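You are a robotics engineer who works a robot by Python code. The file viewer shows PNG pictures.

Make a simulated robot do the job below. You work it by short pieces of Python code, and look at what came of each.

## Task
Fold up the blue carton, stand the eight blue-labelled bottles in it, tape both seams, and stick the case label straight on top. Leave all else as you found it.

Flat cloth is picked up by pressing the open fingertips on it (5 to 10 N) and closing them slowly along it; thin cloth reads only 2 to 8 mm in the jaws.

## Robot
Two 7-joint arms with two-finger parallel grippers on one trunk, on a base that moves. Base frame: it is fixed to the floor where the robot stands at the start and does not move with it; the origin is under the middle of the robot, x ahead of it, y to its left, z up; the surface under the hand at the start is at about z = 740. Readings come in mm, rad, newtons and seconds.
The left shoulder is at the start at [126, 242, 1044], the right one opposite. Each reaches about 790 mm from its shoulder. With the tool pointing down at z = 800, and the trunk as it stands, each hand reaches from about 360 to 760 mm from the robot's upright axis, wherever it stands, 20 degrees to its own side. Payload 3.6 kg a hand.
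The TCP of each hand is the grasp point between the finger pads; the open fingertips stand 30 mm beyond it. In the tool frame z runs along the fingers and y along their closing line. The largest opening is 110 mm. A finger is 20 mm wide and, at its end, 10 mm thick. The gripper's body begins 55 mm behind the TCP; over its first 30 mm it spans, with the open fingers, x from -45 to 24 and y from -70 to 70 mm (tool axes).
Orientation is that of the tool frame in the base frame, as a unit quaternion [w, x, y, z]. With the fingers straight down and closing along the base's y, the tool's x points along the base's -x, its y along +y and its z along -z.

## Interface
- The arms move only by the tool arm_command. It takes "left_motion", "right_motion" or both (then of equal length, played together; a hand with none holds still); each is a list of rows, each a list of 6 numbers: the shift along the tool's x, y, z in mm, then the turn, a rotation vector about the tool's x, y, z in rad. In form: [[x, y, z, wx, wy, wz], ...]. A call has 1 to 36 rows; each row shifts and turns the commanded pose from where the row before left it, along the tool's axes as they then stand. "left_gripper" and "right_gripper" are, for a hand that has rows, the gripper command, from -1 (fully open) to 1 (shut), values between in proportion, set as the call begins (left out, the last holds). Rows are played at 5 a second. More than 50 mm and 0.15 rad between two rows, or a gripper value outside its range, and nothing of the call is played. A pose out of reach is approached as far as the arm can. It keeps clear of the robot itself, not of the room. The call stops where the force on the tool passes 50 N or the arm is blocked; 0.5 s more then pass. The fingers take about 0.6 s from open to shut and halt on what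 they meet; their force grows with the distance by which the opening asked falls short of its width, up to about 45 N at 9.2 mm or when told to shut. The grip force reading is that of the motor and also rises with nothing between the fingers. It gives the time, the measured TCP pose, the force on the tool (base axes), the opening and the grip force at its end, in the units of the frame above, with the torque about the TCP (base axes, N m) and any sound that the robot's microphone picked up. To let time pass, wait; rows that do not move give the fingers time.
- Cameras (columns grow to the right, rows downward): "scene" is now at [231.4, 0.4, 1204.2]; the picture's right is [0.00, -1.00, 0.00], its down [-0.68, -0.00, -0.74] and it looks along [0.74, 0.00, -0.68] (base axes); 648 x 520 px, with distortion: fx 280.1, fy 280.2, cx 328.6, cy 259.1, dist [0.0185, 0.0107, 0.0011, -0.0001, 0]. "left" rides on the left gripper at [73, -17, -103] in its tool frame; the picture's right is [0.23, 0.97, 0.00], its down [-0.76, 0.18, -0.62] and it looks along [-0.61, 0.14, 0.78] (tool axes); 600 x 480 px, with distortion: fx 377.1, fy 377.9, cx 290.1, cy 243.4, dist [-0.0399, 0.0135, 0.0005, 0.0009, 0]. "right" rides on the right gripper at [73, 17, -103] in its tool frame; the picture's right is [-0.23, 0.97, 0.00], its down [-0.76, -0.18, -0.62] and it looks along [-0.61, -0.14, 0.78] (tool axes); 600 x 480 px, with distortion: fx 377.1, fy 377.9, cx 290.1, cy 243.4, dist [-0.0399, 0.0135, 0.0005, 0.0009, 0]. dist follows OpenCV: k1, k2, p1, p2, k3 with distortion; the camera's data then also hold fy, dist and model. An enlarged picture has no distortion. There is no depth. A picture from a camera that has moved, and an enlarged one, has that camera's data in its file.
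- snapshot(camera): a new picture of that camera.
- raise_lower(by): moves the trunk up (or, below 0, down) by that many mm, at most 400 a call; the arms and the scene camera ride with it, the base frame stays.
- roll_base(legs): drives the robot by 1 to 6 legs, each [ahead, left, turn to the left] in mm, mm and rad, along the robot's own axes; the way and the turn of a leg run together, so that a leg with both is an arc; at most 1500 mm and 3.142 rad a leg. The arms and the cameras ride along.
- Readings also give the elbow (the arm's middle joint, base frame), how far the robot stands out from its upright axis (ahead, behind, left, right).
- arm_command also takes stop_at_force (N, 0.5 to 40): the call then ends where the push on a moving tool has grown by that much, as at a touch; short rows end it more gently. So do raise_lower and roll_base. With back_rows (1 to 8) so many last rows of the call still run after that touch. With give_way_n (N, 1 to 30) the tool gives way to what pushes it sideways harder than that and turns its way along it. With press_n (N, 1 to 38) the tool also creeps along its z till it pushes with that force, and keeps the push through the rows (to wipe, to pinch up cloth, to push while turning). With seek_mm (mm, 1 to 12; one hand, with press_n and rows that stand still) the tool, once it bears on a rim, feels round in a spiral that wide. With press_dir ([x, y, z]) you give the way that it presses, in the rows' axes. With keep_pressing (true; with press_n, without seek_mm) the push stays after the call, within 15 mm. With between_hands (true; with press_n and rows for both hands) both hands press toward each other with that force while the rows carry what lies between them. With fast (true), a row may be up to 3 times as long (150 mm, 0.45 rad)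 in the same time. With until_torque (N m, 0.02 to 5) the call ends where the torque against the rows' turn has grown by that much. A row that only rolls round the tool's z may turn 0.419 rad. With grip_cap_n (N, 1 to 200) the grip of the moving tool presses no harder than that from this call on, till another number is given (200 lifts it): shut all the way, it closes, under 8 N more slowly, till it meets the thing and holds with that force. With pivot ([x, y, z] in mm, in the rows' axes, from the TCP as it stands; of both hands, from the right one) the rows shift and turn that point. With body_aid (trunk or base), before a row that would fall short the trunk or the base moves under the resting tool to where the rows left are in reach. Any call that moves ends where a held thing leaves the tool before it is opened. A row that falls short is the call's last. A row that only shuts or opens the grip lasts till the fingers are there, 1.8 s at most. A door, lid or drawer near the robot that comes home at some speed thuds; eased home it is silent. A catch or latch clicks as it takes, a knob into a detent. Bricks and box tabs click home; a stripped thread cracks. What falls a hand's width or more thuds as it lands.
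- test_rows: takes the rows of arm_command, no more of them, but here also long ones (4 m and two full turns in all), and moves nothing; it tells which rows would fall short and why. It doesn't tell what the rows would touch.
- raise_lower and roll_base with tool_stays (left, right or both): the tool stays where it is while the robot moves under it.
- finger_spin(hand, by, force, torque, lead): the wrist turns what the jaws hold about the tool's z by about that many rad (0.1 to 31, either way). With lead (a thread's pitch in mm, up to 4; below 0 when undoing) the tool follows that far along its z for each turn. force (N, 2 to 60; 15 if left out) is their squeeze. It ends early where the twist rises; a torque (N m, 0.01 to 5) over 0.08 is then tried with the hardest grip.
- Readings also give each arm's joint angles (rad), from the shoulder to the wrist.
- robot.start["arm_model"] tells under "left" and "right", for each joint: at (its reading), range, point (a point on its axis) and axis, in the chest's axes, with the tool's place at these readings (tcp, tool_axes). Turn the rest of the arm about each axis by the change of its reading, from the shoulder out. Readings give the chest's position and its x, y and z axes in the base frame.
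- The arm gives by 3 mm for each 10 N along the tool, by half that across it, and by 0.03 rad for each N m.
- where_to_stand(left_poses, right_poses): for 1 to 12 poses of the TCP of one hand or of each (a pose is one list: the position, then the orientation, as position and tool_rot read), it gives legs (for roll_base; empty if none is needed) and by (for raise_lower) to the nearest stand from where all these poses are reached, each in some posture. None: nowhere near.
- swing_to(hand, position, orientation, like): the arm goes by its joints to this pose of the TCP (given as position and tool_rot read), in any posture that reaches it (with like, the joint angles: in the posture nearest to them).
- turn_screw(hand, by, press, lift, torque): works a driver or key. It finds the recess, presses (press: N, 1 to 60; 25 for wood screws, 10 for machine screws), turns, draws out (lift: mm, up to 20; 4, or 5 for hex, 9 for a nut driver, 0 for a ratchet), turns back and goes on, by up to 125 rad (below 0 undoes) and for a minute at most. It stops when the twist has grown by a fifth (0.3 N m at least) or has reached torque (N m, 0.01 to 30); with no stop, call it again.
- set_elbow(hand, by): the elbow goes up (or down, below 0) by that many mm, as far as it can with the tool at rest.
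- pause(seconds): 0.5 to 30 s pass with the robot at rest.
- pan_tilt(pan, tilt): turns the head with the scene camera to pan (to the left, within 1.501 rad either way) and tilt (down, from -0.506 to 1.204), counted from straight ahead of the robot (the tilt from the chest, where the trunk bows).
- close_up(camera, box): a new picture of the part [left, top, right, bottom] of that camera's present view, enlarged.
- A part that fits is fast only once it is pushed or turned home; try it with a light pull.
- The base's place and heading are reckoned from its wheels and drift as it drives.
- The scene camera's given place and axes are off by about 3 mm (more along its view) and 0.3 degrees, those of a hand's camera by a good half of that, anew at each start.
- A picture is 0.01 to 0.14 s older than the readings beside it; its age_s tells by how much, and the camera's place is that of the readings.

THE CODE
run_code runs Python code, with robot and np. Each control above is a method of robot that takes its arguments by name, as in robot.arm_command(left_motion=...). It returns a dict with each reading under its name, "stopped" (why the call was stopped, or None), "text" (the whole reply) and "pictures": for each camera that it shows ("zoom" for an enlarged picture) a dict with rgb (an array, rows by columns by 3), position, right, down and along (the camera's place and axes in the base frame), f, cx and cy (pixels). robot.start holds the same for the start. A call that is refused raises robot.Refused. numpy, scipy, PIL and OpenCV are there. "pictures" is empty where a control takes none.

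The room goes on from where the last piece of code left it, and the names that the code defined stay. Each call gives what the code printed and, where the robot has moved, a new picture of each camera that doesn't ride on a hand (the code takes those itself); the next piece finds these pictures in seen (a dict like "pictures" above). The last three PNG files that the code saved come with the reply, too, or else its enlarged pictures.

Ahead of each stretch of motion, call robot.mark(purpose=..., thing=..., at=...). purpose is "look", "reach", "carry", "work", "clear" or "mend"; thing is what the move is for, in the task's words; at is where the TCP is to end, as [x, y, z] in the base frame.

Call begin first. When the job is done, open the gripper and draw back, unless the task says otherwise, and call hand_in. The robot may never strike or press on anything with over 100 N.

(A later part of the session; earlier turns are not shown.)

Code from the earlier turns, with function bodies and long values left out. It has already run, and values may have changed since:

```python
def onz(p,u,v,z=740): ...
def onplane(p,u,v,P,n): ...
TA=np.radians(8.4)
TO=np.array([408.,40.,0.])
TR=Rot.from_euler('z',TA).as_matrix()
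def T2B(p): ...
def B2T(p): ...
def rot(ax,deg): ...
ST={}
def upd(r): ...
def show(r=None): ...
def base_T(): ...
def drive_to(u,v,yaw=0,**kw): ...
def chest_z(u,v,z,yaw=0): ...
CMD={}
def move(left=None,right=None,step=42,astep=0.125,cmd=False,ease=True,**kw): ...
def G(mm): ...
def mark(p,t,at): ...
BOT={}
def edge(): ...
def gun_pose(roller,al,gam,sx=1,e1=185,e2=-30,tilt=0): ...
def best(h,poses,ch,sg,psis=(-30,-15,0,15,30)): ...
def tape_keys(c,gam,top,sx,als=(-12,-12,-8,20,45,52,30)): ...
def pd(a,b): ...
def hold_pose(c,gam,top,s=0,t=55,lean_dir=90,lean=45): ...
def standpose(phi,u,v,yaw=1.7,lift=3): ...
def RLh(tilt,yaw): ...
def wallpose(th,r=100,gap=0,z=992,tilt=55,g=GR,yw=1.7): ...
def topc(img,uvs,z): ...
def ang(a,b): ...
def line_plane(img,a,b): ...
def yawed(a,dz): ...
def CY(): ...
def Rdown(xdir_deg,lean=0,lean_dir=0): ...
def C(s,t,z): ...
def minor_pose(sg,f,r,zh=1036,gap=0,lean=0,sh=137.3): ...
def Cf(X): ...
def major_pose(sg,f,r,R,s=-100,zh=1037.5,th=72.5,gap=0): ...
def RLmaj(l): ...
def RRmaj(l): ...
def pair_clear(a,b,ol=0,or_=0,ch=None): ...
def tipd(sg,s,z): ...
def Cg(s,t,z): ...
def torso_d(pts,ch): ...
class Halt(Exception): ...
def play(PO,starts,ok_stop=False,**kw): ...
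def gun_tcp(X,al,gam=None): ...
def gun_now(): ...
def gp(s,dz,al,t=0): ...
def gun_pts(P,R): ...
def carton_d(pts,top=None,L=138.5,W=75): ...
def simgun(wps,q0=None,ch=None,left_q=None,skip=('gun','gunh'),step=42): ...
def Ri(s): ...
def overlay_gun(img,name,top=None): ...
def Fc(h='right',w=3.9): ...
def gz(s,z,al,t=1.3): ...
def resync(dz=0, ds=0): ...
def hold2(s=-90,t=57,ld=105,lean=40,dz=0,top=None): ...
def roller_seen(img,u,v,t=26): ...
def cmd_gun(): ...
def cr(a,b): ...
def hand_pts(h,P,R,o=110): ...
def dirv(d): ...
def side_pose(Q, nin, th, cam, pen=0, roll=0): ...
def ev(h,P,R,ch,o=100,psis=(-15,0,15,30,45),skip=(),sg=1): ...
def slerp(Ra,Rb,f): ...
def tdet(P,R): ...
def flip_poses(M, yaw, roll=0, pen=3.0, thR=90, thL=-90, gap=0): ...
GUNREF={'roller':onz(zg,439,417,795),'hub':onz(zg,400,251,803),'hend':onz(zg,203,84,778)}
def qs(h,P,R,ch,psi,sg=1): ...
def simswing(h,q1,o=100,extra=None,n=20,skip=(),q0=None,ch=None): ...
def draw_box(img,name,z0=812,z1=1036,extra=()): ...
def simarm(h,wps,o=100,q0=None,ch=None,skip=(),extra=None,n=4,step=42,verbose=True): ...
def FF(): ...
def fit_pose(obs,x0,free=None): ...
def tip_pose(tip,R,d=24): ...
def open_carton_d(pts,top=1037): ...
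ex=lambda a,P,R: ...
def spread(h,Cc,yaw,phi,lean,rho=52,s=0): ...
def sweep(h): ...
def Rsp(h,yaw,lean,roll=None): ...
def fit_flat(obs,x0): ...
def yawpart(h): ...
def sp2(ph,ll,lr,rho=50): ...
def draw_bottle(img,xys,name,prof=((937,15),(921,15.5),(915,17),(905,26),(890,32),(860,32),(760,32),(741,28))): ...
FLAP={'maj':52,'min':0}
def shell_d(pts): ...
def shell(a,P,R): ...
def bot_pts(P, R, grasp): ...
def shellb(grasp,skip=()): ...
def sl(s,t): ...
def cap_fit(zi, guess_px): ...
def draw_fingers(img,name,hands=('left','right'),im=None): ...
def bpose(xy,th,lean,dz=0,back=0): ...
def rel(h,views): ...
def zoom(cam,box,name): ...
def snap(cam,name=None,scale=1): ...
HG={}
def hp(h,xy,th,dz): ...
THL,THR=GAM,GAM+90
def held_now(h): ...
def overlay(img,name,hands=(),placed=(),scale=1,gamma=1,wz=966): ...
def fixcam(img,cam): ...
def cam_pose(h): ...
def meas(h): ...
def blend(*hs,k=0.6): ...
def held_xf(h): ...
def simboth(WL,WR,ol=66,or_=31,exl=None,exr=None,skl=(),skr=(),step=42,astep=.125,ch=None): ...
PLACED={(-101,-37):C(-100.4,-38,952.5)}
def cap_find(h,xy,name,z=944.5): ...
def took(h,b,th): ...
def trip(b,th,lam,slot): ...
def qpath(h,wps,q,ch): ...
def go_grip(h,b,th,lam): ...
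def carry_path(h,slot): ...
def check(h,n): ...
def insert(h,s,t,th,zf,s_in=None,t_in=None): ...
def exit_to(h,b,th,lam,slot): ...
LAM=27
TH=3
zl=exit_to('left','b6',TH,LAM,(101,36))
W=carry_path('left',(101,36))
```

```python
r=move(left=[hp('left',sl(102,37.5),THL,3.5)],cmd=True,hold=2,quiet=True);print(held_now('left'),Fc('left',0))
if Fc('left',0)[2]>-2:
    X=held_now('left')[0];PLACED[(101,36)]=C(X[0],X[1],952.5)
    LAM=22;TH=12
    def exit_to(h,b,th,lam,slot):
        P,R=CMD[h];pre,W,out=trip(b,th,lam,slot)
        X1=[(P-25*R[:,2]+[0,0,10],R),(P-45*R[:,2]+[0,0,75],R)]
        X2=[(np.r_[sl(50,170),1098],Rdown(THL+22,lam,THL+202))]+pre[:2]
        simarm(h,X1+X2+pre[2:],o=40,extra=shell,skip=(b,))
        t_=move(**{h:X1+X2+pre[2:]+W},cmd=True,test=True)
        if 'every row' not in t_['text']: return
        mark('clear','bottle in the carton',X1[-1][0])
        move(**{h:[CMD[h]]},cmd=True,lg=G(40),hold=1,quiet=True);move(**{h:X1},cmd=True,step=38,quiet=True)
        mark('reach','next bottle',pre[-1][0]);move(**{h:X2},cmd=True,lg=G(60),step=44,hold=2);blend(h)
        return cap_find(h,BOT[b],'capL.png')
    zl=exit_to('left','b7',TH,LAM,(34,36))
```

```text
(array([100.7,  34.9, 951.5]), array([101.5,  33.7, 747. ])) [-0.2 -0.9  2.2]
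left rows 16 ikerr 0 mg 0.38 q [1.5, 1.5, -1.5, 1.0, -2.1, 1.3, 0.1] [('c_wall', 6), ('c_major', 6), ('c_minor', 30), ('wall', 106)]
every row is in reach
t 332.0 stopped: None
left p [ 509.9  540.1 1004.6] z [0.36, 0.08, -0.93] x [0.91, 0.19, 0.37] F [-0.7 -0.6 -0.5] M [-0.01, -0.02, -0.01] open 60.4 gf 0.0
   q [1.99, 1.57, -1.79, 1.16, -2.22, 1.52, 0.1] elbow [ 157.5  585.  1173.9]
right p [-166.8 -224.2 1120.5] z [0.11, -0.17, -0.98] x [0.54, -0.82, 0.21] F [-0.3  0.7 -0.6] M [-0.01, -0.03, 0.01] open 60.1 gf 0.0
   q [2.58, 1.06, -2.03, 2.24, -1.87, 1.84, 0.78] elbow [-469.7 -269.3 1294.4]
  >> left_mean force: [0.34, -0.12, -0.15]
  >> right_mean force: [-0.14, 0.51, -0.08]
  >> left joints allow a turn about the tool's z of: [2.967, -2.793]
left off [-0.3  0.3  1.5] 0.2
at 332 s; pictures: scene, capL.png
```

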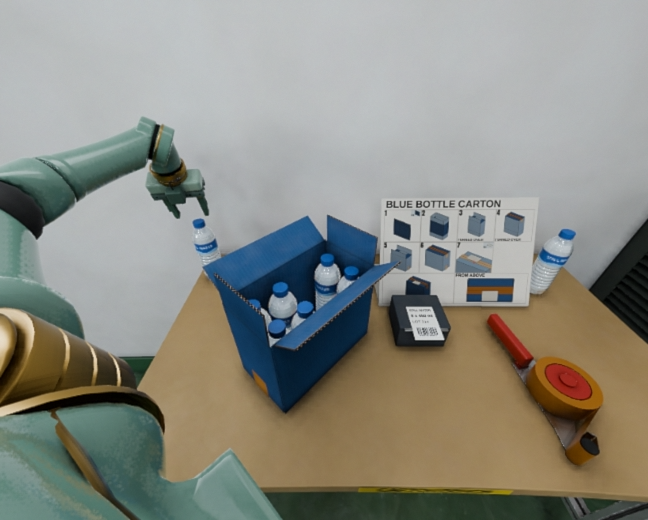

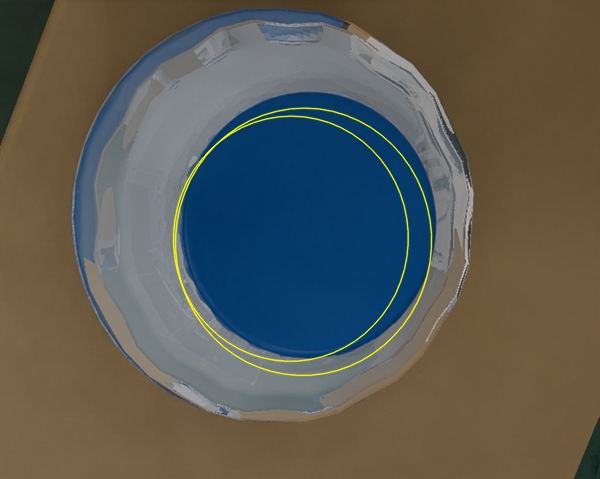

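```python
BOT['b7']=onz(zl,309,224,944.5)[:2];print(BOT['b7'])
go_grip('left','b7',TH,LAM)
W=carry_path('left',(29.5,36));simarm('left',W,o=31,extra=shellb(HG['left'][:3]))
if 28<ST['left_opening']<33:
    mark('carry','seventh bottle into the carton',hp('left',sl(34,36),THL,4)[0]);r=move(left=W,cmd=True,step=43,hold=2);check('left',91)
```

```text
[537.6 545.8]
open 30.2 [0.1, 0.26, 1.09]
cap top in tool [ 3.8 -1.  16.9]
left rows 16 ikerr 0 mg 0.22 q [2.3, 1.3, -1.5, 1.9, -2.2, 2.2, -0.1] [('B_major', 20), ('B_minor', 69), ('wall', 107), ('B_wall', 122)]
t 337.9 stopped: None
left p [ 301.5  232.3 1195.2] z [0.27, -0.26, -0.93] x [0.67, -0.64, 0.38] F [-0.4  0.8 -4.7] M [0.04, 0.06, 0.02] open 30.1 gf 44.3
   q [2.18, 1.3, -1.4, 1.94, -2.24, 2.21, -0.16] elbow [ 194.8  528.1 1222.9]
right p [-166.3 -224.1 1120.5] z [0.11, -0.17, -0.98] x [0.54, -0.82, 0.21] F [ 0.5 -0.8 -1. ] M [0.01, 0.02, 0.0] open 60.1 gf 0.1
   q [2.58, 1.06, -2.03, 2.24, -1.87, 1.84, 0.77] elbow [-469.7 -269.3 1294.4]
  >> left_mean force: [-0.32, -0.49, -4.58]
  >> right_mean force: [0.32, 0.07, -0.11]
  >> left joints allow a turn about the tool's z of: [2.793, -3.491]
left off [-0.2 -1.2 -2.1] 0.17
(array([  34.2,   26. , 1180.4]), array([ 34.4,  25.6, 975.9]))
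at 338 s; pictures: scene, H91.png, S91.png
```

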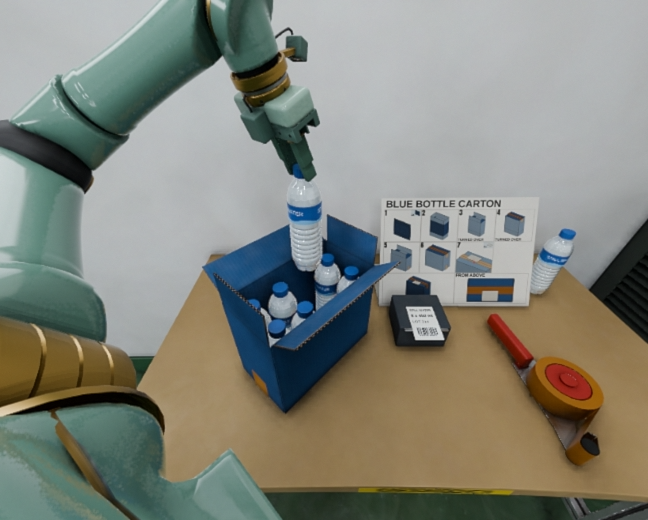

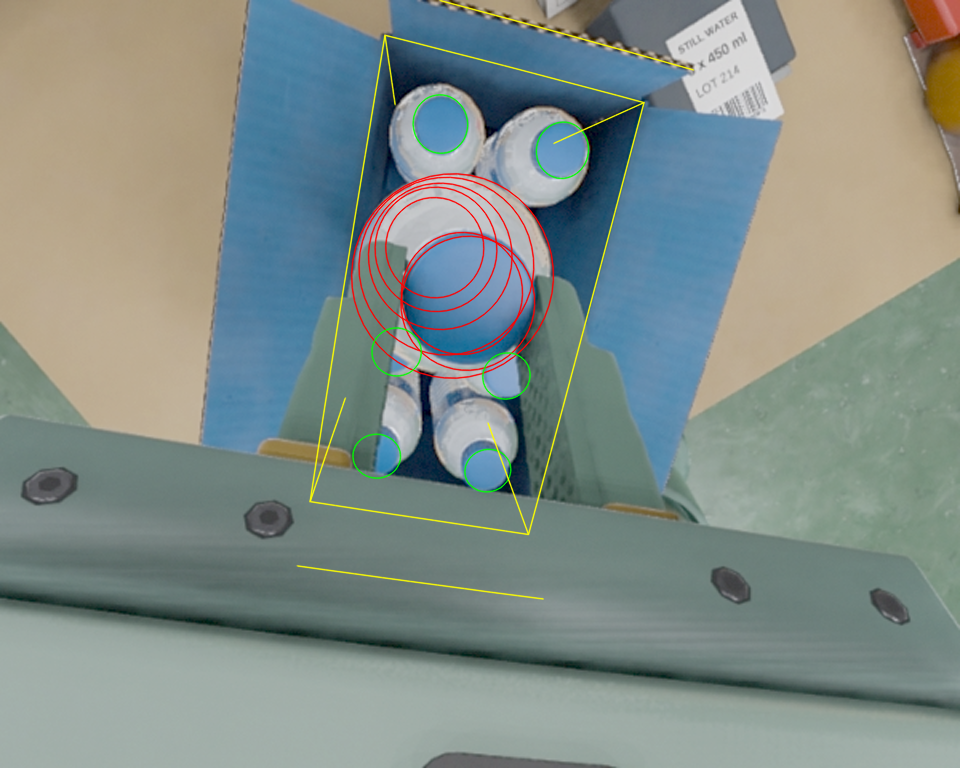

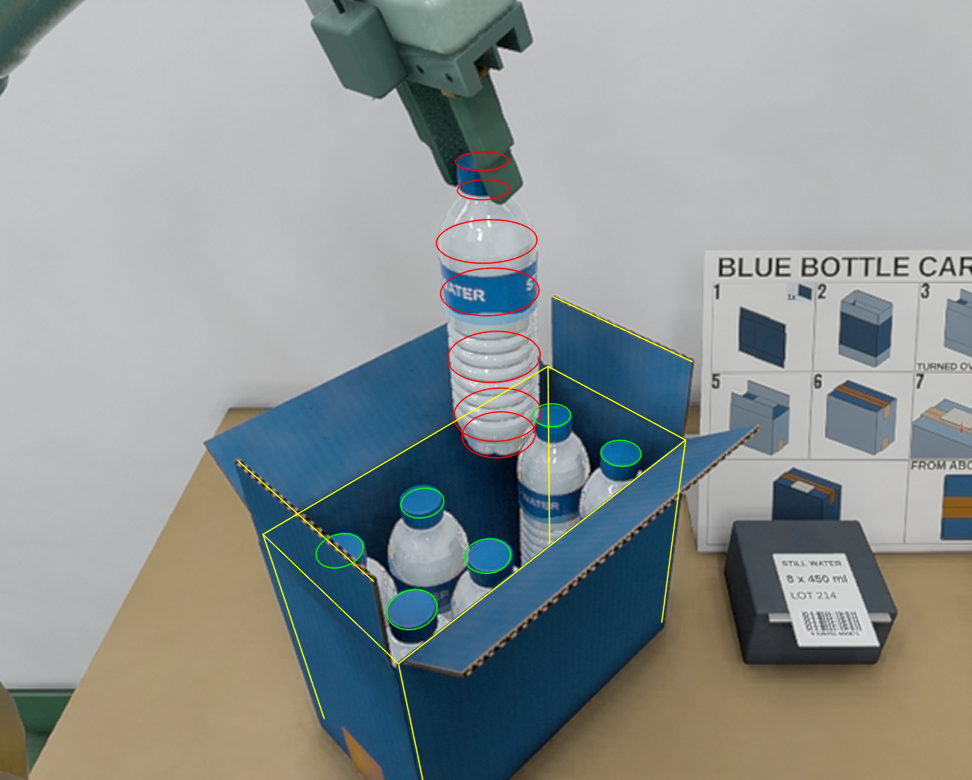

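```python
insert('left',33.5,36.5,THL,1.5,33.5,30)
```

```text
[-0.2 -0.6 -4.1] (array([ 33.7,  34.6, 956.2]), array([ 33.8,  34.1, 751.7]))
(array([ 33.3,  36.7, 948.3]), array([ 34.7,  36.5, 743.8])) [-0.4  0.6  0.9]
at 341 s; pictures: scene
```

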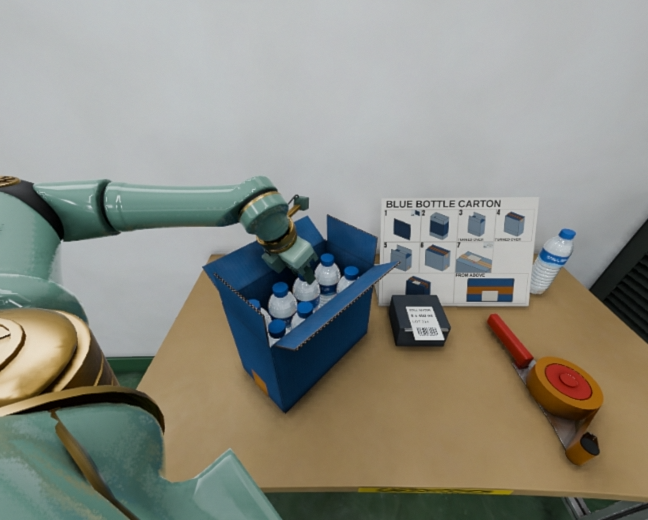

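```python
PLACED[(34,36)]=C(33.8,36.6,948)
P,R=CMD['left'];X1=[(P-25*R[:,2]+[0,0,10],R),(P-50*R[:,2]+[0,0,70],R),(np.array([235,280,1125.]),Rdown(-40,15,140))]
simarm('left',X1,o=40,extra=shell)
mark('clear','bottle in the carton',X1[-1][0])
move(left=[CMD['left']],cmd=True,lg=G(40),hold=1,quiet=True);move(left=X1,cmd=True,step=40)
z8=zoom('scene',[525,215,605,300],'b8.png')
for bv,yw,lam in((-60,30,12),(-20,30,18),(-110,25,12)):
    ch2=chest_z(-290,bv,1170,yw);q=np.array(ST['right_joint angles']);xy=BOT['b8']
    pre=[bpose(xy,-15,lam,60,75),bpose(xy,-15,lam,0,50),bpose(xy,-15,lam)];print(bv,yw,lam)
    q1=simarm('right',pre,o=60,q0=q,ch=ch2,skip=('b8',))
    W=[bpose(xy+[-12,-4],-15,lam,45),bpose([330,-400],5,lam,200),bpose([190,-260],40,lam,300)]
    q2=simarm('right',W,o=31,q0=q1,ch=ch2,extra=shellb((*pre[-1],xy),('b8',)),skip=('b8',))
```

```text
left rows 6 ikerr 0 mg 0.25 q [1.9, 1.5, -1.2, 2.3, -2.2, 2.2, -0.0] [('c_wall', 5), ('c_major', 6), ('c_minor', 76), ('torso', 165)]
t 343.9 stopped: None
left p [ 234.6  282.  1126.2] z [0.21, -0.17, -0.96] x [0.74, -0.62, 0.26] F [ 0.4 -0.2  0. ] M [-0.03, 0.02, -0.02] open 39.9 gf 0.1
   q [1.91, 1.52, -1.2, 2.27, -2.21, 2.25, -0.01] elbow [ 164.6  573.  1189.2]
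right p [-166.7 -224.2 1120.4] z [0.11, -0.17, -0.98] x [0.54, -0.82, 0.21] F [-0.4  0.2  0.4] M [-0.02, 0.02, -0.03] open 60.1 gf 0.0
   q [2.58, 1.06, -2.03, 2.24, -1.87, 1.84, 0.77] elbow [-469.7 -269.3 1294.4]
  >> left joints allow a turn about the tool's z of: [2.967, -2.967]
-60 30 12
right rows 15 ikerr 0 mg 0.29 q [1.7, 1.3, -1.7, 0.8, -2.0, 1.5, -0.1] [('card', 27), ('wall', 138), ('torso', 169), ('table', 187)]
right rows 13 ikerr 54 mg 0.01 q [0.6, 2.0, 0.2, 2.0, -1.7, 2.2, -0.5] [('B_card', 17), ('card', 51), ('B_gun', 134), ('B_gunh', 141)]
-20 30 18
right rows 16 ikerr 0 mg 0.28 q [1.6, 1.4, -1.6, 0.9, -2.0, 1.4, -0.1] [('card', 27), ('wall', 152), ('torso', 167), ('table', 187)]
right rows 13 ikerr 0 mg 0.41 q [0.9, 2.2, -0.2, 2.0, -1.6, 2.1, -0.6] [('B_card', 17), ('card', 51), ('B_gun', 134), ('B_gunh', 141)]
-110 25 12
right rows 14 ikerr 0 mg 0.31 q [1.8, 1.1, -1.7, 0.8, -2.0, 1.5, 0.0] [('card', 27), ('wall', 138), ('torso', 172), ('table', 187)]
right rows 13 ikerr 0 mg 0.29 q [2.6, 1.2, -1.7, 1.9, -2.1, 2.6, -0.4] [('B_card', 17), ('card', 51), ('B_gun', 134), ('B_gunh', 141)]
at 344 s; pictures: scene, b8.png
```

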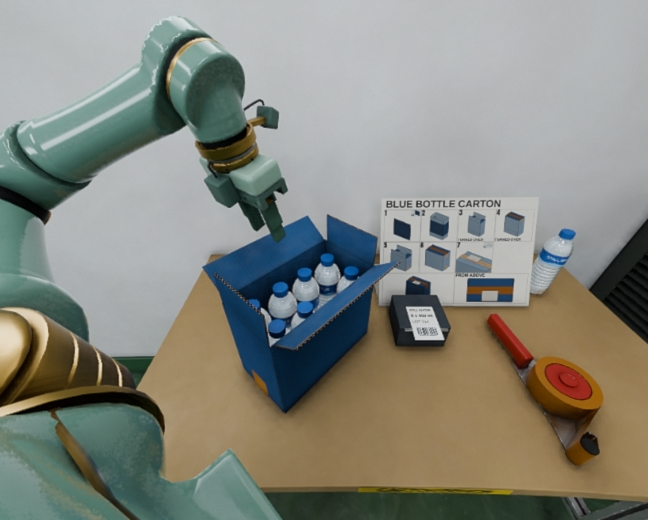

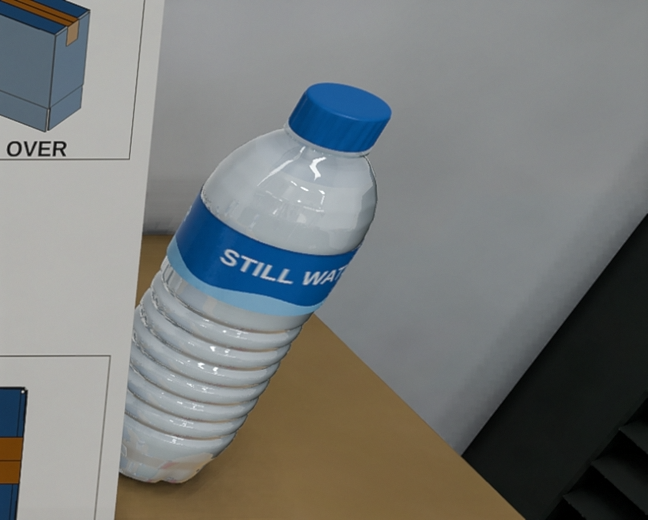

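```python
BOT['b8']=onz(z8,348,104,944.5)[:2];print(BOT['b8'])
mark('reach','eighth bottle',[470,-430,1000])
r=upd(robot.pan_tilt(pan=0,tilt=0.72))
drive_to(-294,-120,24);show()
for h in('left','right'): CMD[h]=meas(h)
zs=snap('scene');overlay(zs,'S92.png',placed=list(PLACED.values())+[np.r_[v,944.5] for v in BOT.values()],scale=1.8,gamma=.8)
```

```text
[ 477.3 -436.3]
base [-289.881, -124.388, 0.487] stopped None
t 349.1 stopped: None
left p [-146.8  381.6 1124.8] z [0.23, 0.13, -0.97] x [0.84, 0.47, 0.26] F [-0.2  0.4 -0.2] M [-0.02, 0.0, -0.03] open 39.9 gf 0.0
   q [1.91, 1.52, -1.2, 2.27, -2.21, 2.25, -0.01] elbow [-444.2  419.1 1186.7]
right p [ 188.7 -172.5 1120.1] z [0.21, 0.05, -0.98] x [0.95, 0.22, 0.21] F [ 0.1 -0.  -0.4] M [0.03, -0.03, -0.02] open 60.1 gf 0.1
   q [2.58, 1.06, -2.03, 2.24, -1.87, 1.84, 0.77] elbow [ 126.2 -469.3 1294.5]
  >> cut short: leg 1
at 349 s; pictures: scene, S92.png
```

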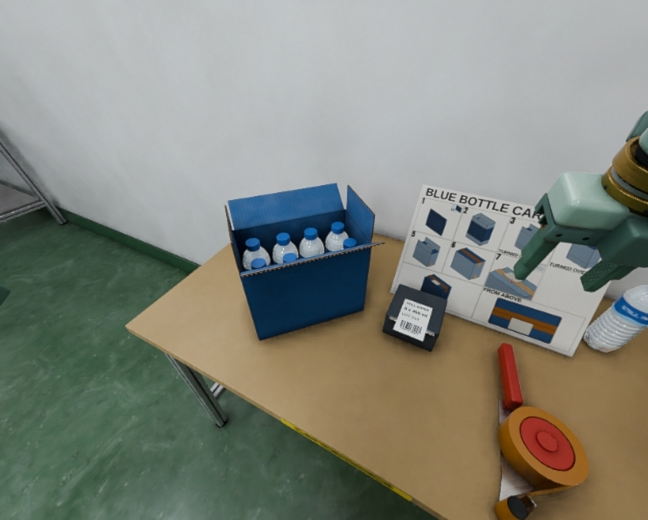

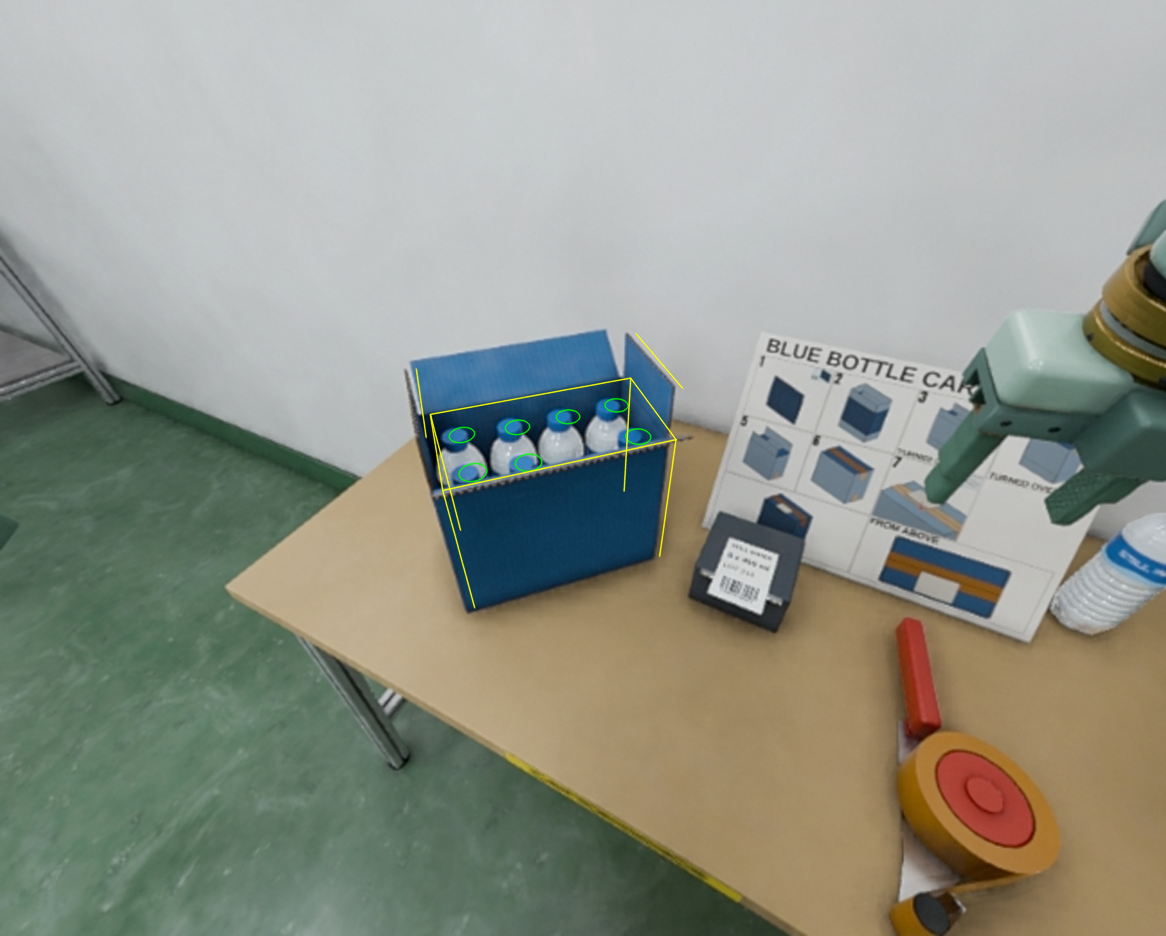

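```python
print([l for l in ST['text'].split('\n') if 'cut' in l or 'heard' in l or 'stands' in l],[ (k,v) for k,v in ST.items() if 'cut' in k])
zs=zoom('scene',[210,170,400,350],'S93.png');overlay(zs,'S93o.png',placed=list(PLACED.values()),scale=1.5,gamma=.7)
zg=zoom('scene',[370,270,640,520],'S93g.png')
```

```text
['stands out: [468.0, 315.0, 618.0, 571.0]', 'cut short: leg 1'] [('cut short', 'leg 1')]
at 349 s; pictures: S93.png, S93o.png, S93g.png
```

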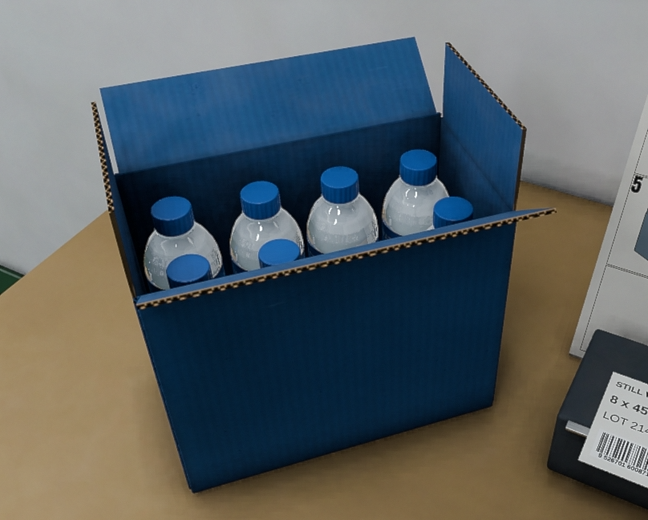

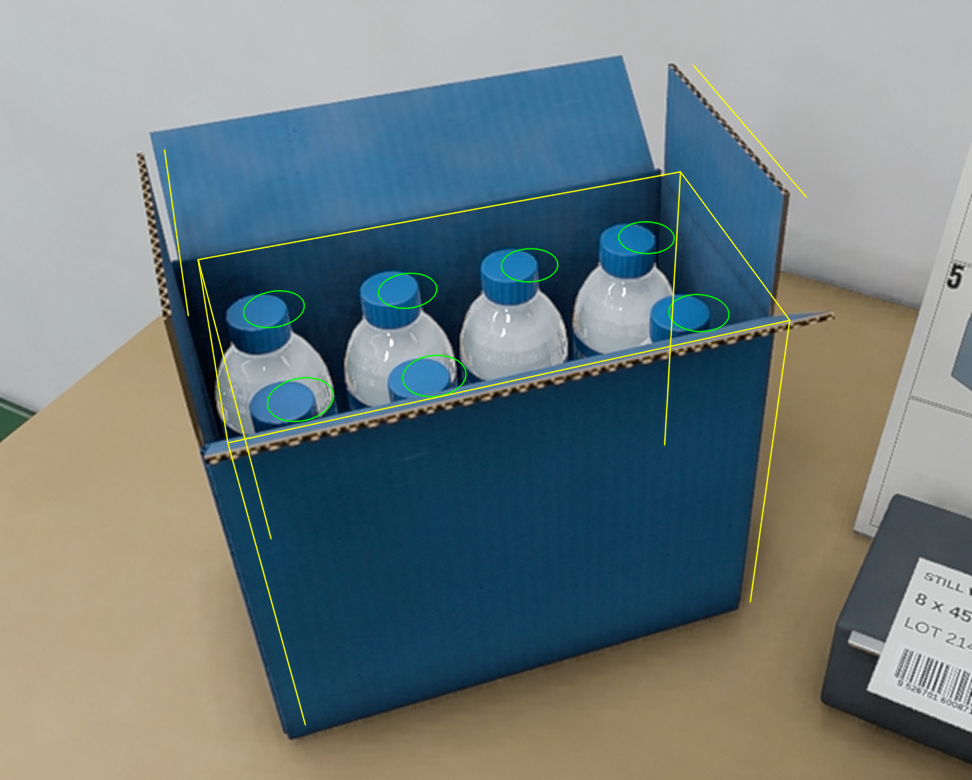

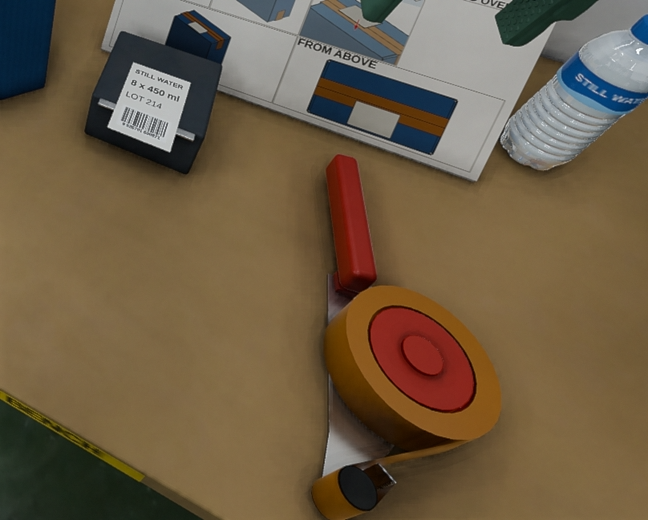

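```python
def reregister(pairs,apply=True):
    # pairs: (seen position in the present table frame, true position)
    global TR,TO,TA
    A=np.array([p[0][:2] for p in pairs]);B=np.array([p[1][:2] for p in pairs]);a,b=A.mean(0),B.mean(0)
    H=(B-b).T@(A-a);th=np.arctan2(H[0,1]-H[1,0],H[0,0]+H[1,1]);Q=rot([0,0,1],np.degrees(th));d=np.r_[a,0]-Q@np.r_[b,0]
    print('turn',np.degrees(th).round(2),'shift at centre',(a-b).round(1),'res',((Q[:2,:2]@B.T).T+d[:2]-A).round(1).tolist())
    if apply:
        old={h:(T2B(CMD[h][0]),TR@CMD[h][1]) for h in CMD};TO=TR@d+TO;TR=TR@Q;TA=TA+th
        for h in old: CMD[h]=(B2T(old[h][0]),TR.T@old[h][1])
keys=[(-101,36),(-34,36),(34,36),(101,36),(-101,-37),(-34,-36),(101,-36)];pxs=[(172,206),(260,190),(339,175),(418,159),(188,266),(279,250),(453,207)]
pairs=[(onz(zs,*px,PLACED[k_][2]),PLACED[k_]) for k_,px in zip(keys,pxs)]
for k_,px in(('roller',(357,488)),('hub',(421,354)),('hend',(344,160))): pairs.append((onz(zg,*px,GUNREF[k_][2]),GUNREF[k_]+[-4,0,0]))
reregister(pairs);print(np.round(base_T(),3))
zs=snap('scene');overlay(zs,'S92.png',placed=list(PLACED.values())+[np.r_[v,944.5] for v in BOT.values()],scale=1.8,gamma=.8)
LAM=12;TH=-15;xy=BOT['b8']
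pre=[bpose(xy,TH,LAM,50,75),bpose(xy,TH,LAM,0,55),bpose(xy,TH,LAM)]
q1=simarm('right',pre,o=60,skip=('b8',));move(right=pre,cmd=True,test=True)
```

```text
turn 0.44 shift at centre [-2.8  7. ] res [[-0.4, 0.3], [-3.4, -3.1], [-0.1, -3.0], [2.9, -0.4], [0.1, -0.8], [-0.3, 0.3], [0.2, -1.4], [1.8, 2.7], [1.9, 3.4], [-2.7, 2.0]]
[-288.8 -127.2    0.5]
right rows 13 ikerr 0 mg 0.30 q [1.8, 1.2, -1.7, 1.0, -2.1, 1.5, 0.1] [('card', 30), ('wall', 140), ('torso', 172), ('table', 187)]
every row is in reach
at 349 s; pictures: scene, S92.png
```

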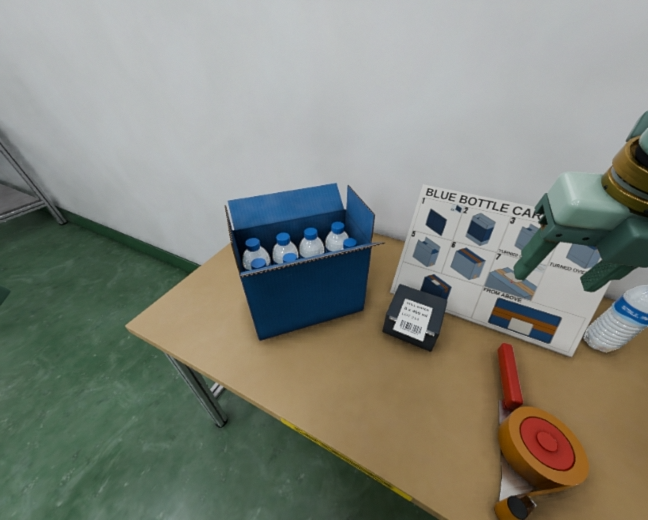

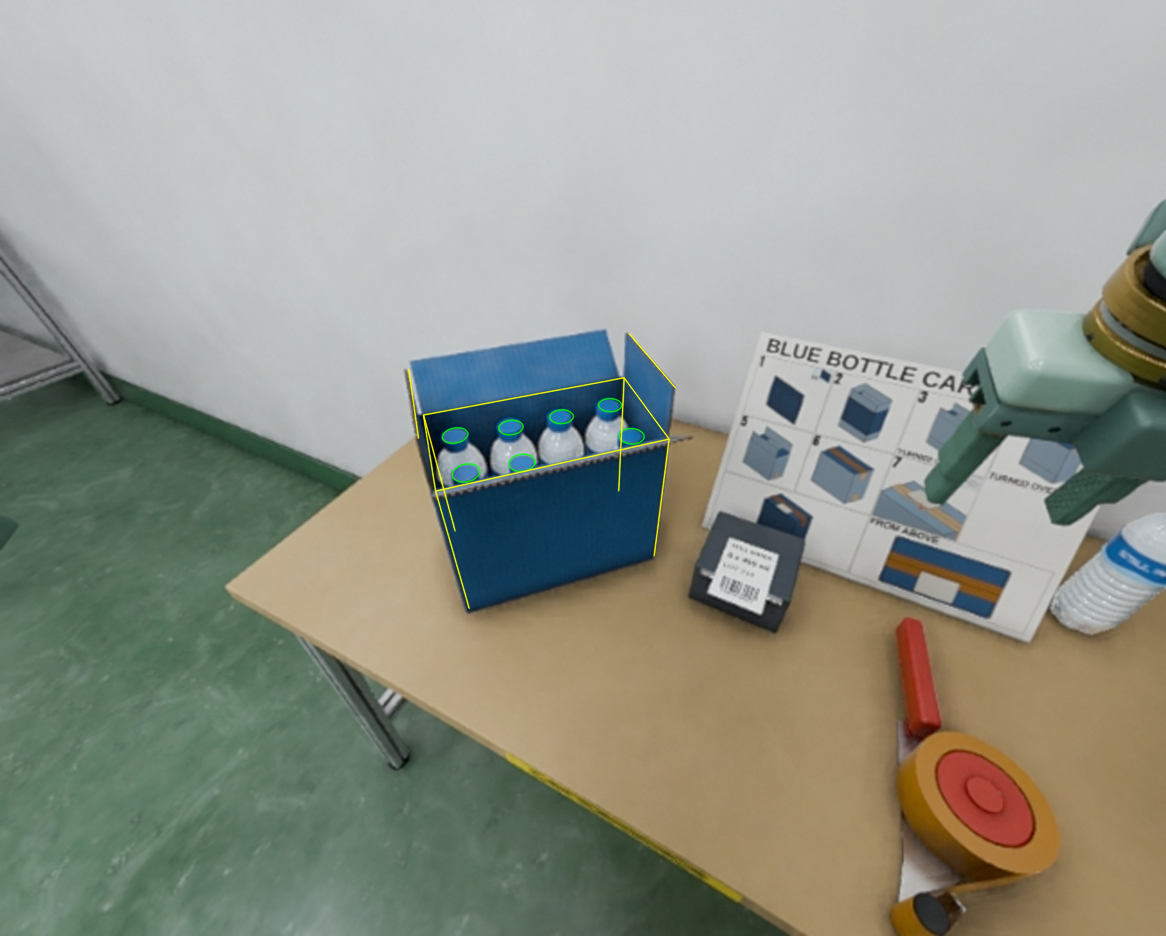

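```python
TH=-22;pre=[bpose(xy,TH,LAM,50,75),bpose(xy,TH,LAM,0,55),bpose(xy,TH,LAM)]
q1=simarm('right',pre,o=60,skip=('b8',))
mark('reach','eighth bottle',pre[-1][0]);r=move(right=pre[:2],cmd=True,step=44,hold=2);blend('right')
c2=snap('right','R94.png',1.3);zr=cap_find('right',BOT['b8'],'capR.png')
```

```text
right rows 13 ikerr 0 mg 0.30 q [1.8, 1.2, -1.7, 1.0, -2.1, 1.6, 0.2] [('card', 29), ('wall', 144), ('torso', 172), ('table', 187)]
t 351.9 stopped: None
left p [-141.8  378.  1124.7] z [0.23, 0.13, -0.97] x [0.85, 0.47, 0.26] F [ 0.5  0.7 -0.4] M [-0.01, 0.03, 0.0] open 39.9 gf 0.0
   q [1.91, 1.52, -1.2, 2.27, -2.21, 2.25, -0.01] elbow [-437.1  418.3 1188.4]
right p [ 463.  -428.5 1009.3] z [0.19, -0.08, -0.98] x [0.91, -0.37, 0.21] F [ 0.5  0.5 -0.4] M [0.01, 0.02, 0.03] open 60.1 gf 0.2
   q [2.11, 1.16, -2.08, 1.07, -1.98, 1.61, 0.27] elbow [ 144.  -485.3 1211. ]
  >> left_mean force: [0.1, -0.01, 0.03]
  >> right_mean force: [0.17, 0.16, -0.27]
  >> right joints allow a turn about the tool's z of: [2.793, -3.316]
right off [ 0.3  1.5 -2.5] 0.1
at 352 s; pictures: scene, R94.png, capR.png
```

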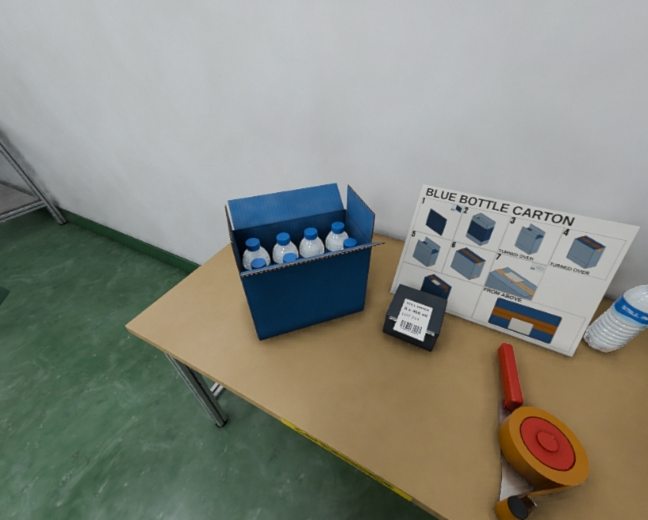

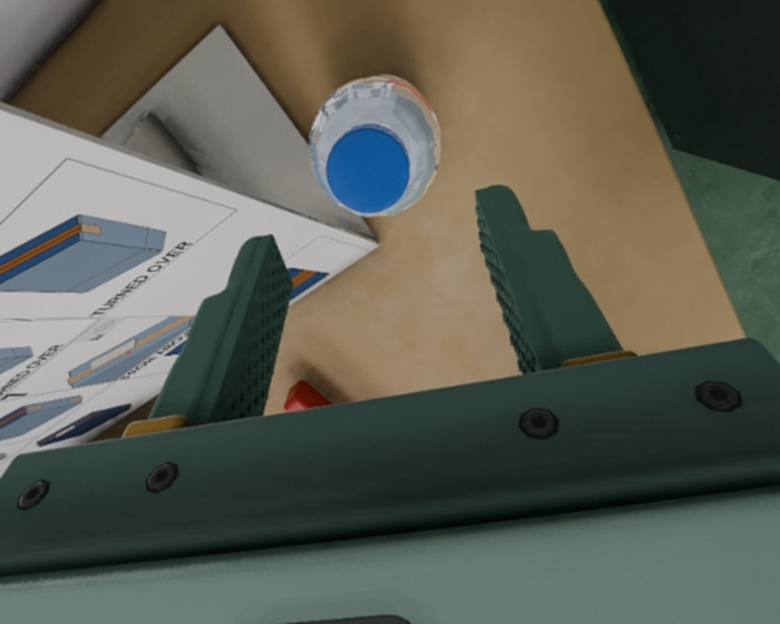

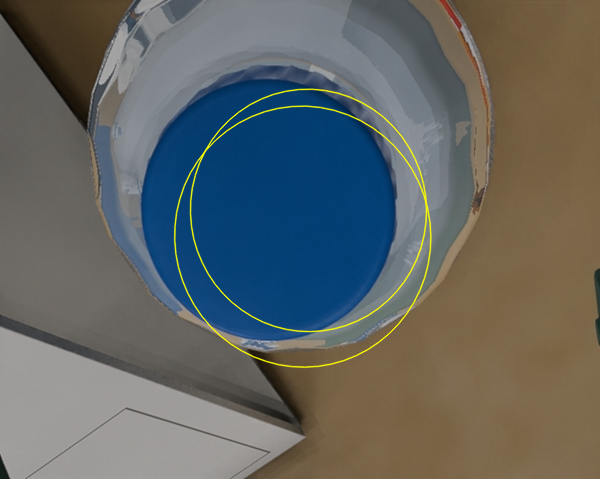

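```python
BOT['b8']=onz(zr,268,209,944.5)[:2];print(BOT['b8'])
xy=BOT['b8'].copy();g8=bpose(xy,TH,LAM,1)
W0=[bpose(xy+[-3,-8],TH,LAM,45),bpose([390,-425],-5,LAM,170),bpose([250,-250],35,LAM,270),bpose([185,-50],70,LAM,292)]
q1=simarm('right',[g8],o=60,skip=('b8',));simarm('right',W0,o=31,q0=q1,extra=shellb((*g8,xy),('b8',)),skip=('b8',))
t_=move(right=[g8]+W0,cmd=True,test=True)
if 'every row' in t_['text']:
    go_grip('right','b8',TH,LAM)
    if 28<ST['right_opening']<33:
        W=[hp('right',xy+[-3,-8],TH,45),hp('right',[390,-425],-5,170),hp('right',[250,-250],35,270),hp('right',[185,-50],70,292)]
        mark('carry','eighth bottle into the carton',C(34,-36,965));r=move(right=W,cmd=True,step=44)
```

```text
[ 482.6 -435.2]
right rows 2 ikerr 0 mg 0.61 q [1.8, 1.1, -1.9, 0.9, -2.0, 1.5, 0.2] [('card', 25), ('wall', 139), ('table', 188), ('gunh', 230)]
right rows 17 ikerr 0 mg 0.44 q [2.4, 0.7, -1.6, 1.7, -1.8, 2.1, -0.4] [('B_card', 22), ('card', 50), ('B_major', 101), ('wall', 140)]
every row is in reach
open 30.3 [-0.28, -0.08, -0.04]
cap top in tool [ 0.9 -1.1 16.3]
t 359.1 stopped: None
left p [-141.5  377.9 1124.7] z [0.23, 0.13, -0.97] x [0.85, 0.47, 0.26] F [-0.1  0.1  0.2] M [0.02, 0.02, -0.01] open 39.9 gf 0.0
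   q [1.91, 1.52, -1.2, 2.27, -2.21, 2.25, -0.02] elbow [-437.1  418.3 1188.4]
right p [ 187.6  -55.4 1254.9] z [0.07, 0.19, -0.98] x [0.34, 0.92, 0.2] F [-0.2 -0.4 -3.4] M [0.02, 0.04, -0.04] open 30.3 gf 45.1
   q [2.43, 0.66, -1.61, 1.68, -1.75, 2.08, -0.36] elbow [ 154.3 -360.9 1338. ]
  >> right joints allow a turn about the tool's z of: [3.665, -2.618]
at 359 s; pictures: scene
```

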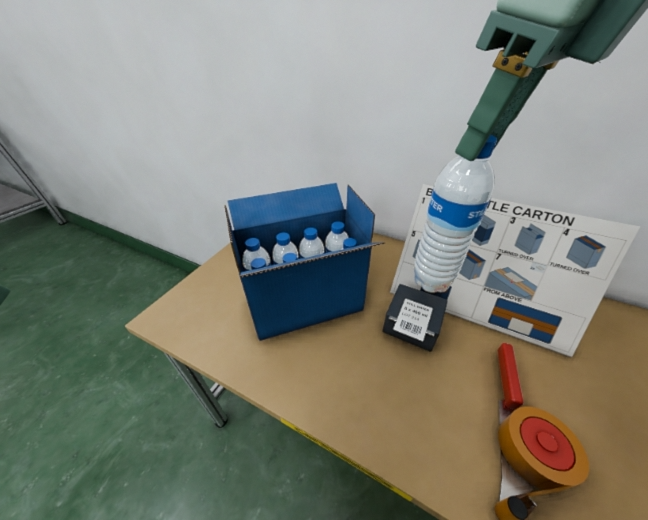

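```python
drive_to(-312,208,0);show()
for h in('left','right'): CMD[h]=meas(h)
zs=zoom('scene',[190,170,430,410],'S95.png');overlay(zs,'S95o.png',placed=list(PLACED.values()),scale=1.5,gamma=.7)
c2=snap('right');overlay(c2,'R95.png',['right'],placed=PLACED.values(),scale=1.6,gamma=.6)
```

```text
base [-310.243, 202.569, -0.003] stopped None
t 371.0 stopped: None
left p [  53.5  579.8 1125.1] z [0.26, 0.01, -0.97] x [0.97, 0.02, 0.26] F [-0.8  0.6  0. ] M [-0.01, 0.03, -0.02] open 39.9 gf 0.0
   q [1.91, 1.52, -1.2, 2.27, -2.21, 2.25, -0.02] elbow [-189.7  755.1 1185.5]
right p [ 141.6   45.  1253.9] z [0.15, 0.14, -0.98] x [0.73, 0.65, 0.21] F [ 0.2 -0.3 -4.5] M [-0.05, 0.01, 0.0] open 29.9 gf 45.2
   q [2.42, 0.66, -1.61, 1.68, -1.75, 2.08, -0.36] elbow [ -33.6 -207.9 1332.6]
at 371 s; pictures: scene, S95.png, S95o.png, R95.png
```

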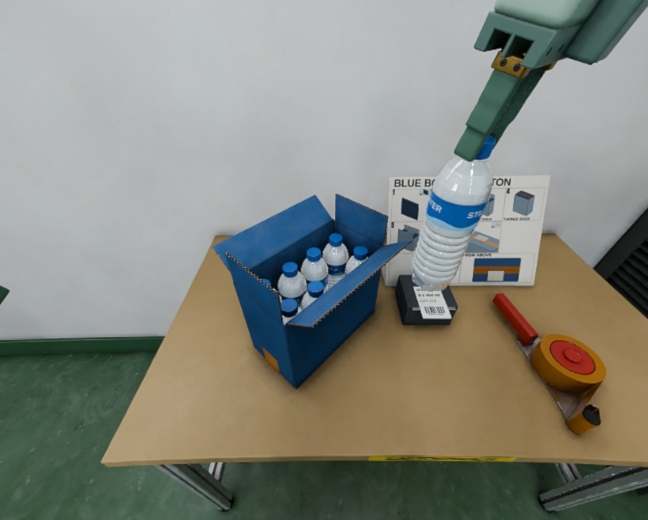

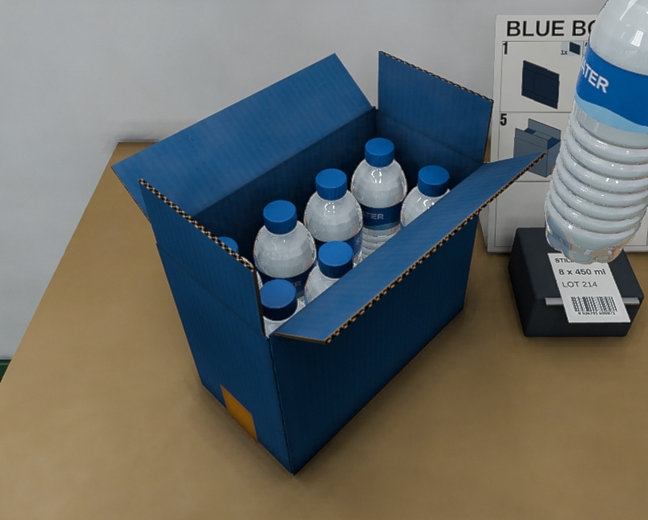

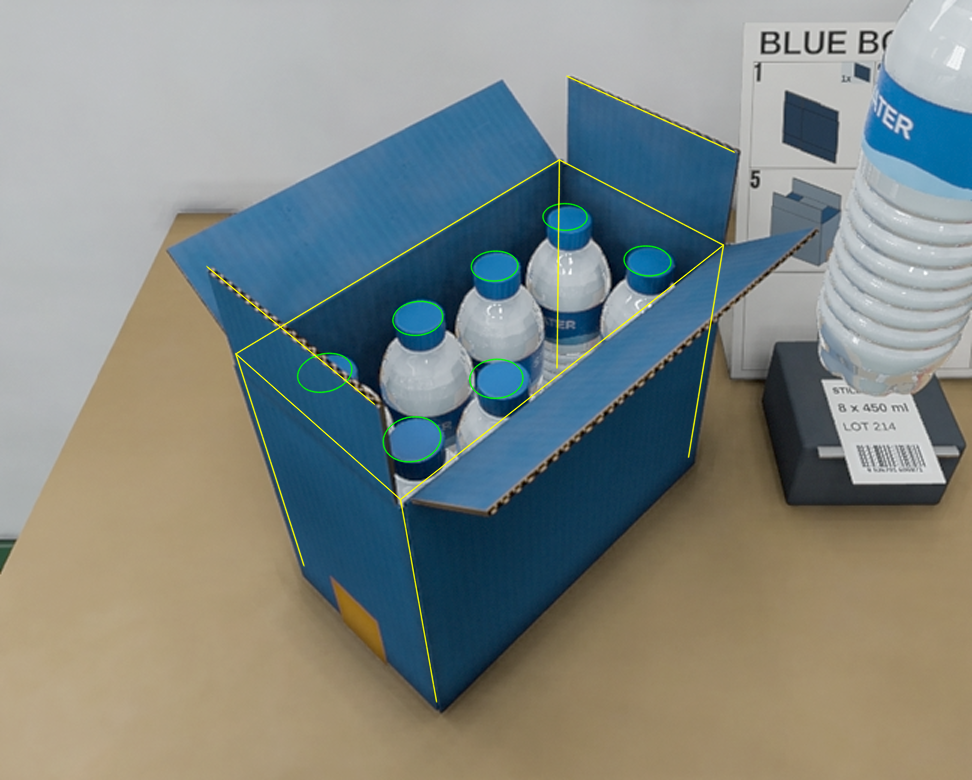

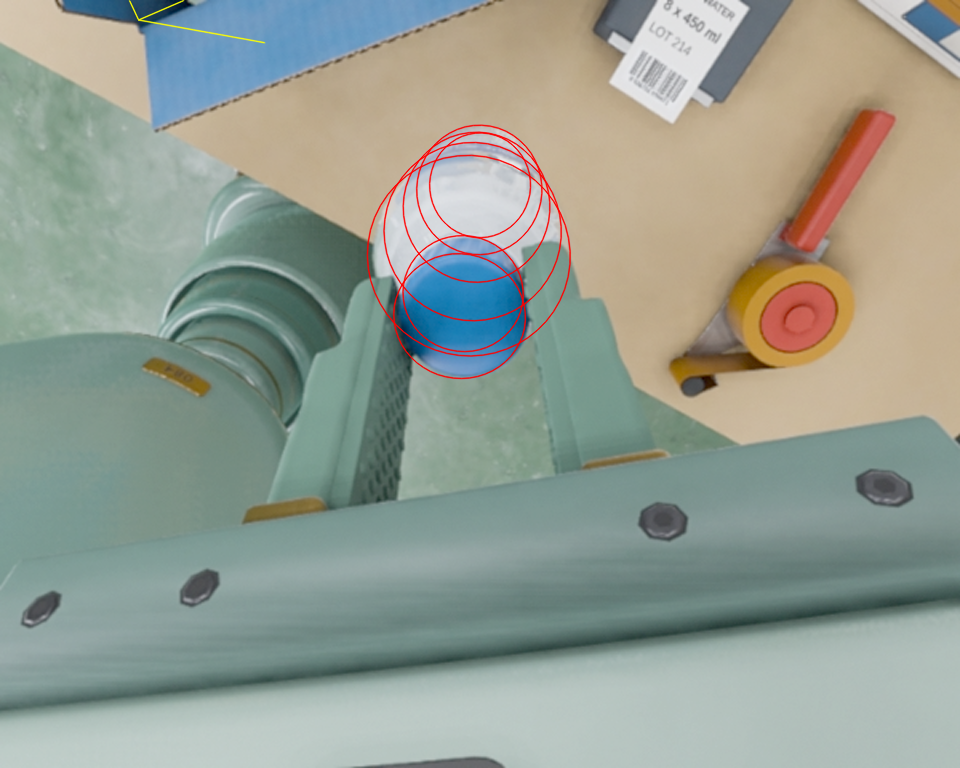

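```python
keys=[(-34,36),(34,36),(101,36),(101,-36),(-34,-36),(-101,-37)];pxs=[(279,210),(331,178),(379,146),(433,175),(336,253),(278,292)]
pairs=[(onz(zs,*px,PLACED[k_][2]),PLACED[k_]) for k_,px in zip(keys,pxs)]
d=np.mean([a-b for a,b in pairs],0)[:2];print(d)
reregister([(np.r_[b[:2]+d,0],b) for a,b in pairs])
zs=zoom('scene',[190,170,430,410],'S95.png')
for nm,px,s_ in(('right major near',(327,342),-133.5),('right major far',(545,153),133.5),('left major near',(111,166),-133.5),('left major far',(335,53),133.5)):
    X=Cf(onplane(zs,*px,C(s_,0,0),CY()[:,0]));print(nm,X,np.degrees(np.arctan2(abs(X[1])-73,X[2]-966)).round())
FLAP['maj']=44
IR=[hp('right',sl(30,-160),THR,296),hp('right',sl(33,-90),THR,292),hp('right',sl(33,-33),THR,240)]
q1=simarm('right',IR,o=31,extra=shellb(HG['right'][:3]));simarm('right',[hp('right',sl(33,-35),THR,3)],q0=q1,o=50,extra=shell)
r=move(right=IR,cmd=True,step=40,hold=2);check('right',96)
```

```text
[-1.2 -2.4]
turn -0.0 shift at centre [-1.2 -2.4] res [[0.0, -0.0], [0.0, -0.0], [0.0, -0.0], [0.0, -0.0], [0.0, -0.0], [0.0, -0.0]]
right major near [-133.5 -132.8 1014.8] 51.0
right major far [ 133.5 -129.3 1010.5] 52.0
left major near [-133.5  130.8 1009.1] 53.0
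left major far [ 133.5  129.9 1009.8] 52.0
right rows 6 ikerr 0 mg 0.54 q [2.2, 0.1, -1.7, 1.0, -1.8, 1.9, -0.5] [('B_major', 15), ('B_minor', 70), ('c_minor', 158), ('c_major', 174)]
right rows 7 ikerr 0 mg 0.56 q [1.8, 0.2, -1.8, 1.3, -1.9, 1.4, -0.1] [('c_major', 17), ('c_wall', 22), ('c_minor', 47), ('disp', 185)]
t 373.7 stopped: None
left p [  54.2  582.4 1125.2] z [0.26, 0.01, -0.97] x [0.97, 0.02, 0.26] F [-0.1  0.8  0.1] M [-0.03, 0.01, -0.01] open 39.9 gf 0.1
   q [1.91, 1.52, -1.2, 2.27, -2.21, 2.25, -0.01] elbow [-189.1  756.7 1189.7]
right p [ 266.   180.9 1198.6] z [0.14, 0.15, -0.98] x [0.67, 0.71, 0.2] F [-0.6 -0.2 -5.4] M [-0.03, 0.0, 0.0] open 29.9 gf 45.4
   q [2.21, 0.13, -1.67, 1.02, -1.79, 1.93, -0.54] elbow [  44.6  -50.5 1311.6]
  >> left_mean force: [-0.18, -0.02, -0.26]
  >> right_mean force: [-0.02, 0.44, -4.53]
  >> right joints allow a turn about the tool's z of: [3.665, -2.443]
right off [ 0.6 -0.3 -2.2] 0.25
(array([  33.6,  -32.9, 1182.3]), array([ 33.9, -33.4, 977.8]))
at 374 s; pictures: scene, S95.png, H96.png, S96.png
```

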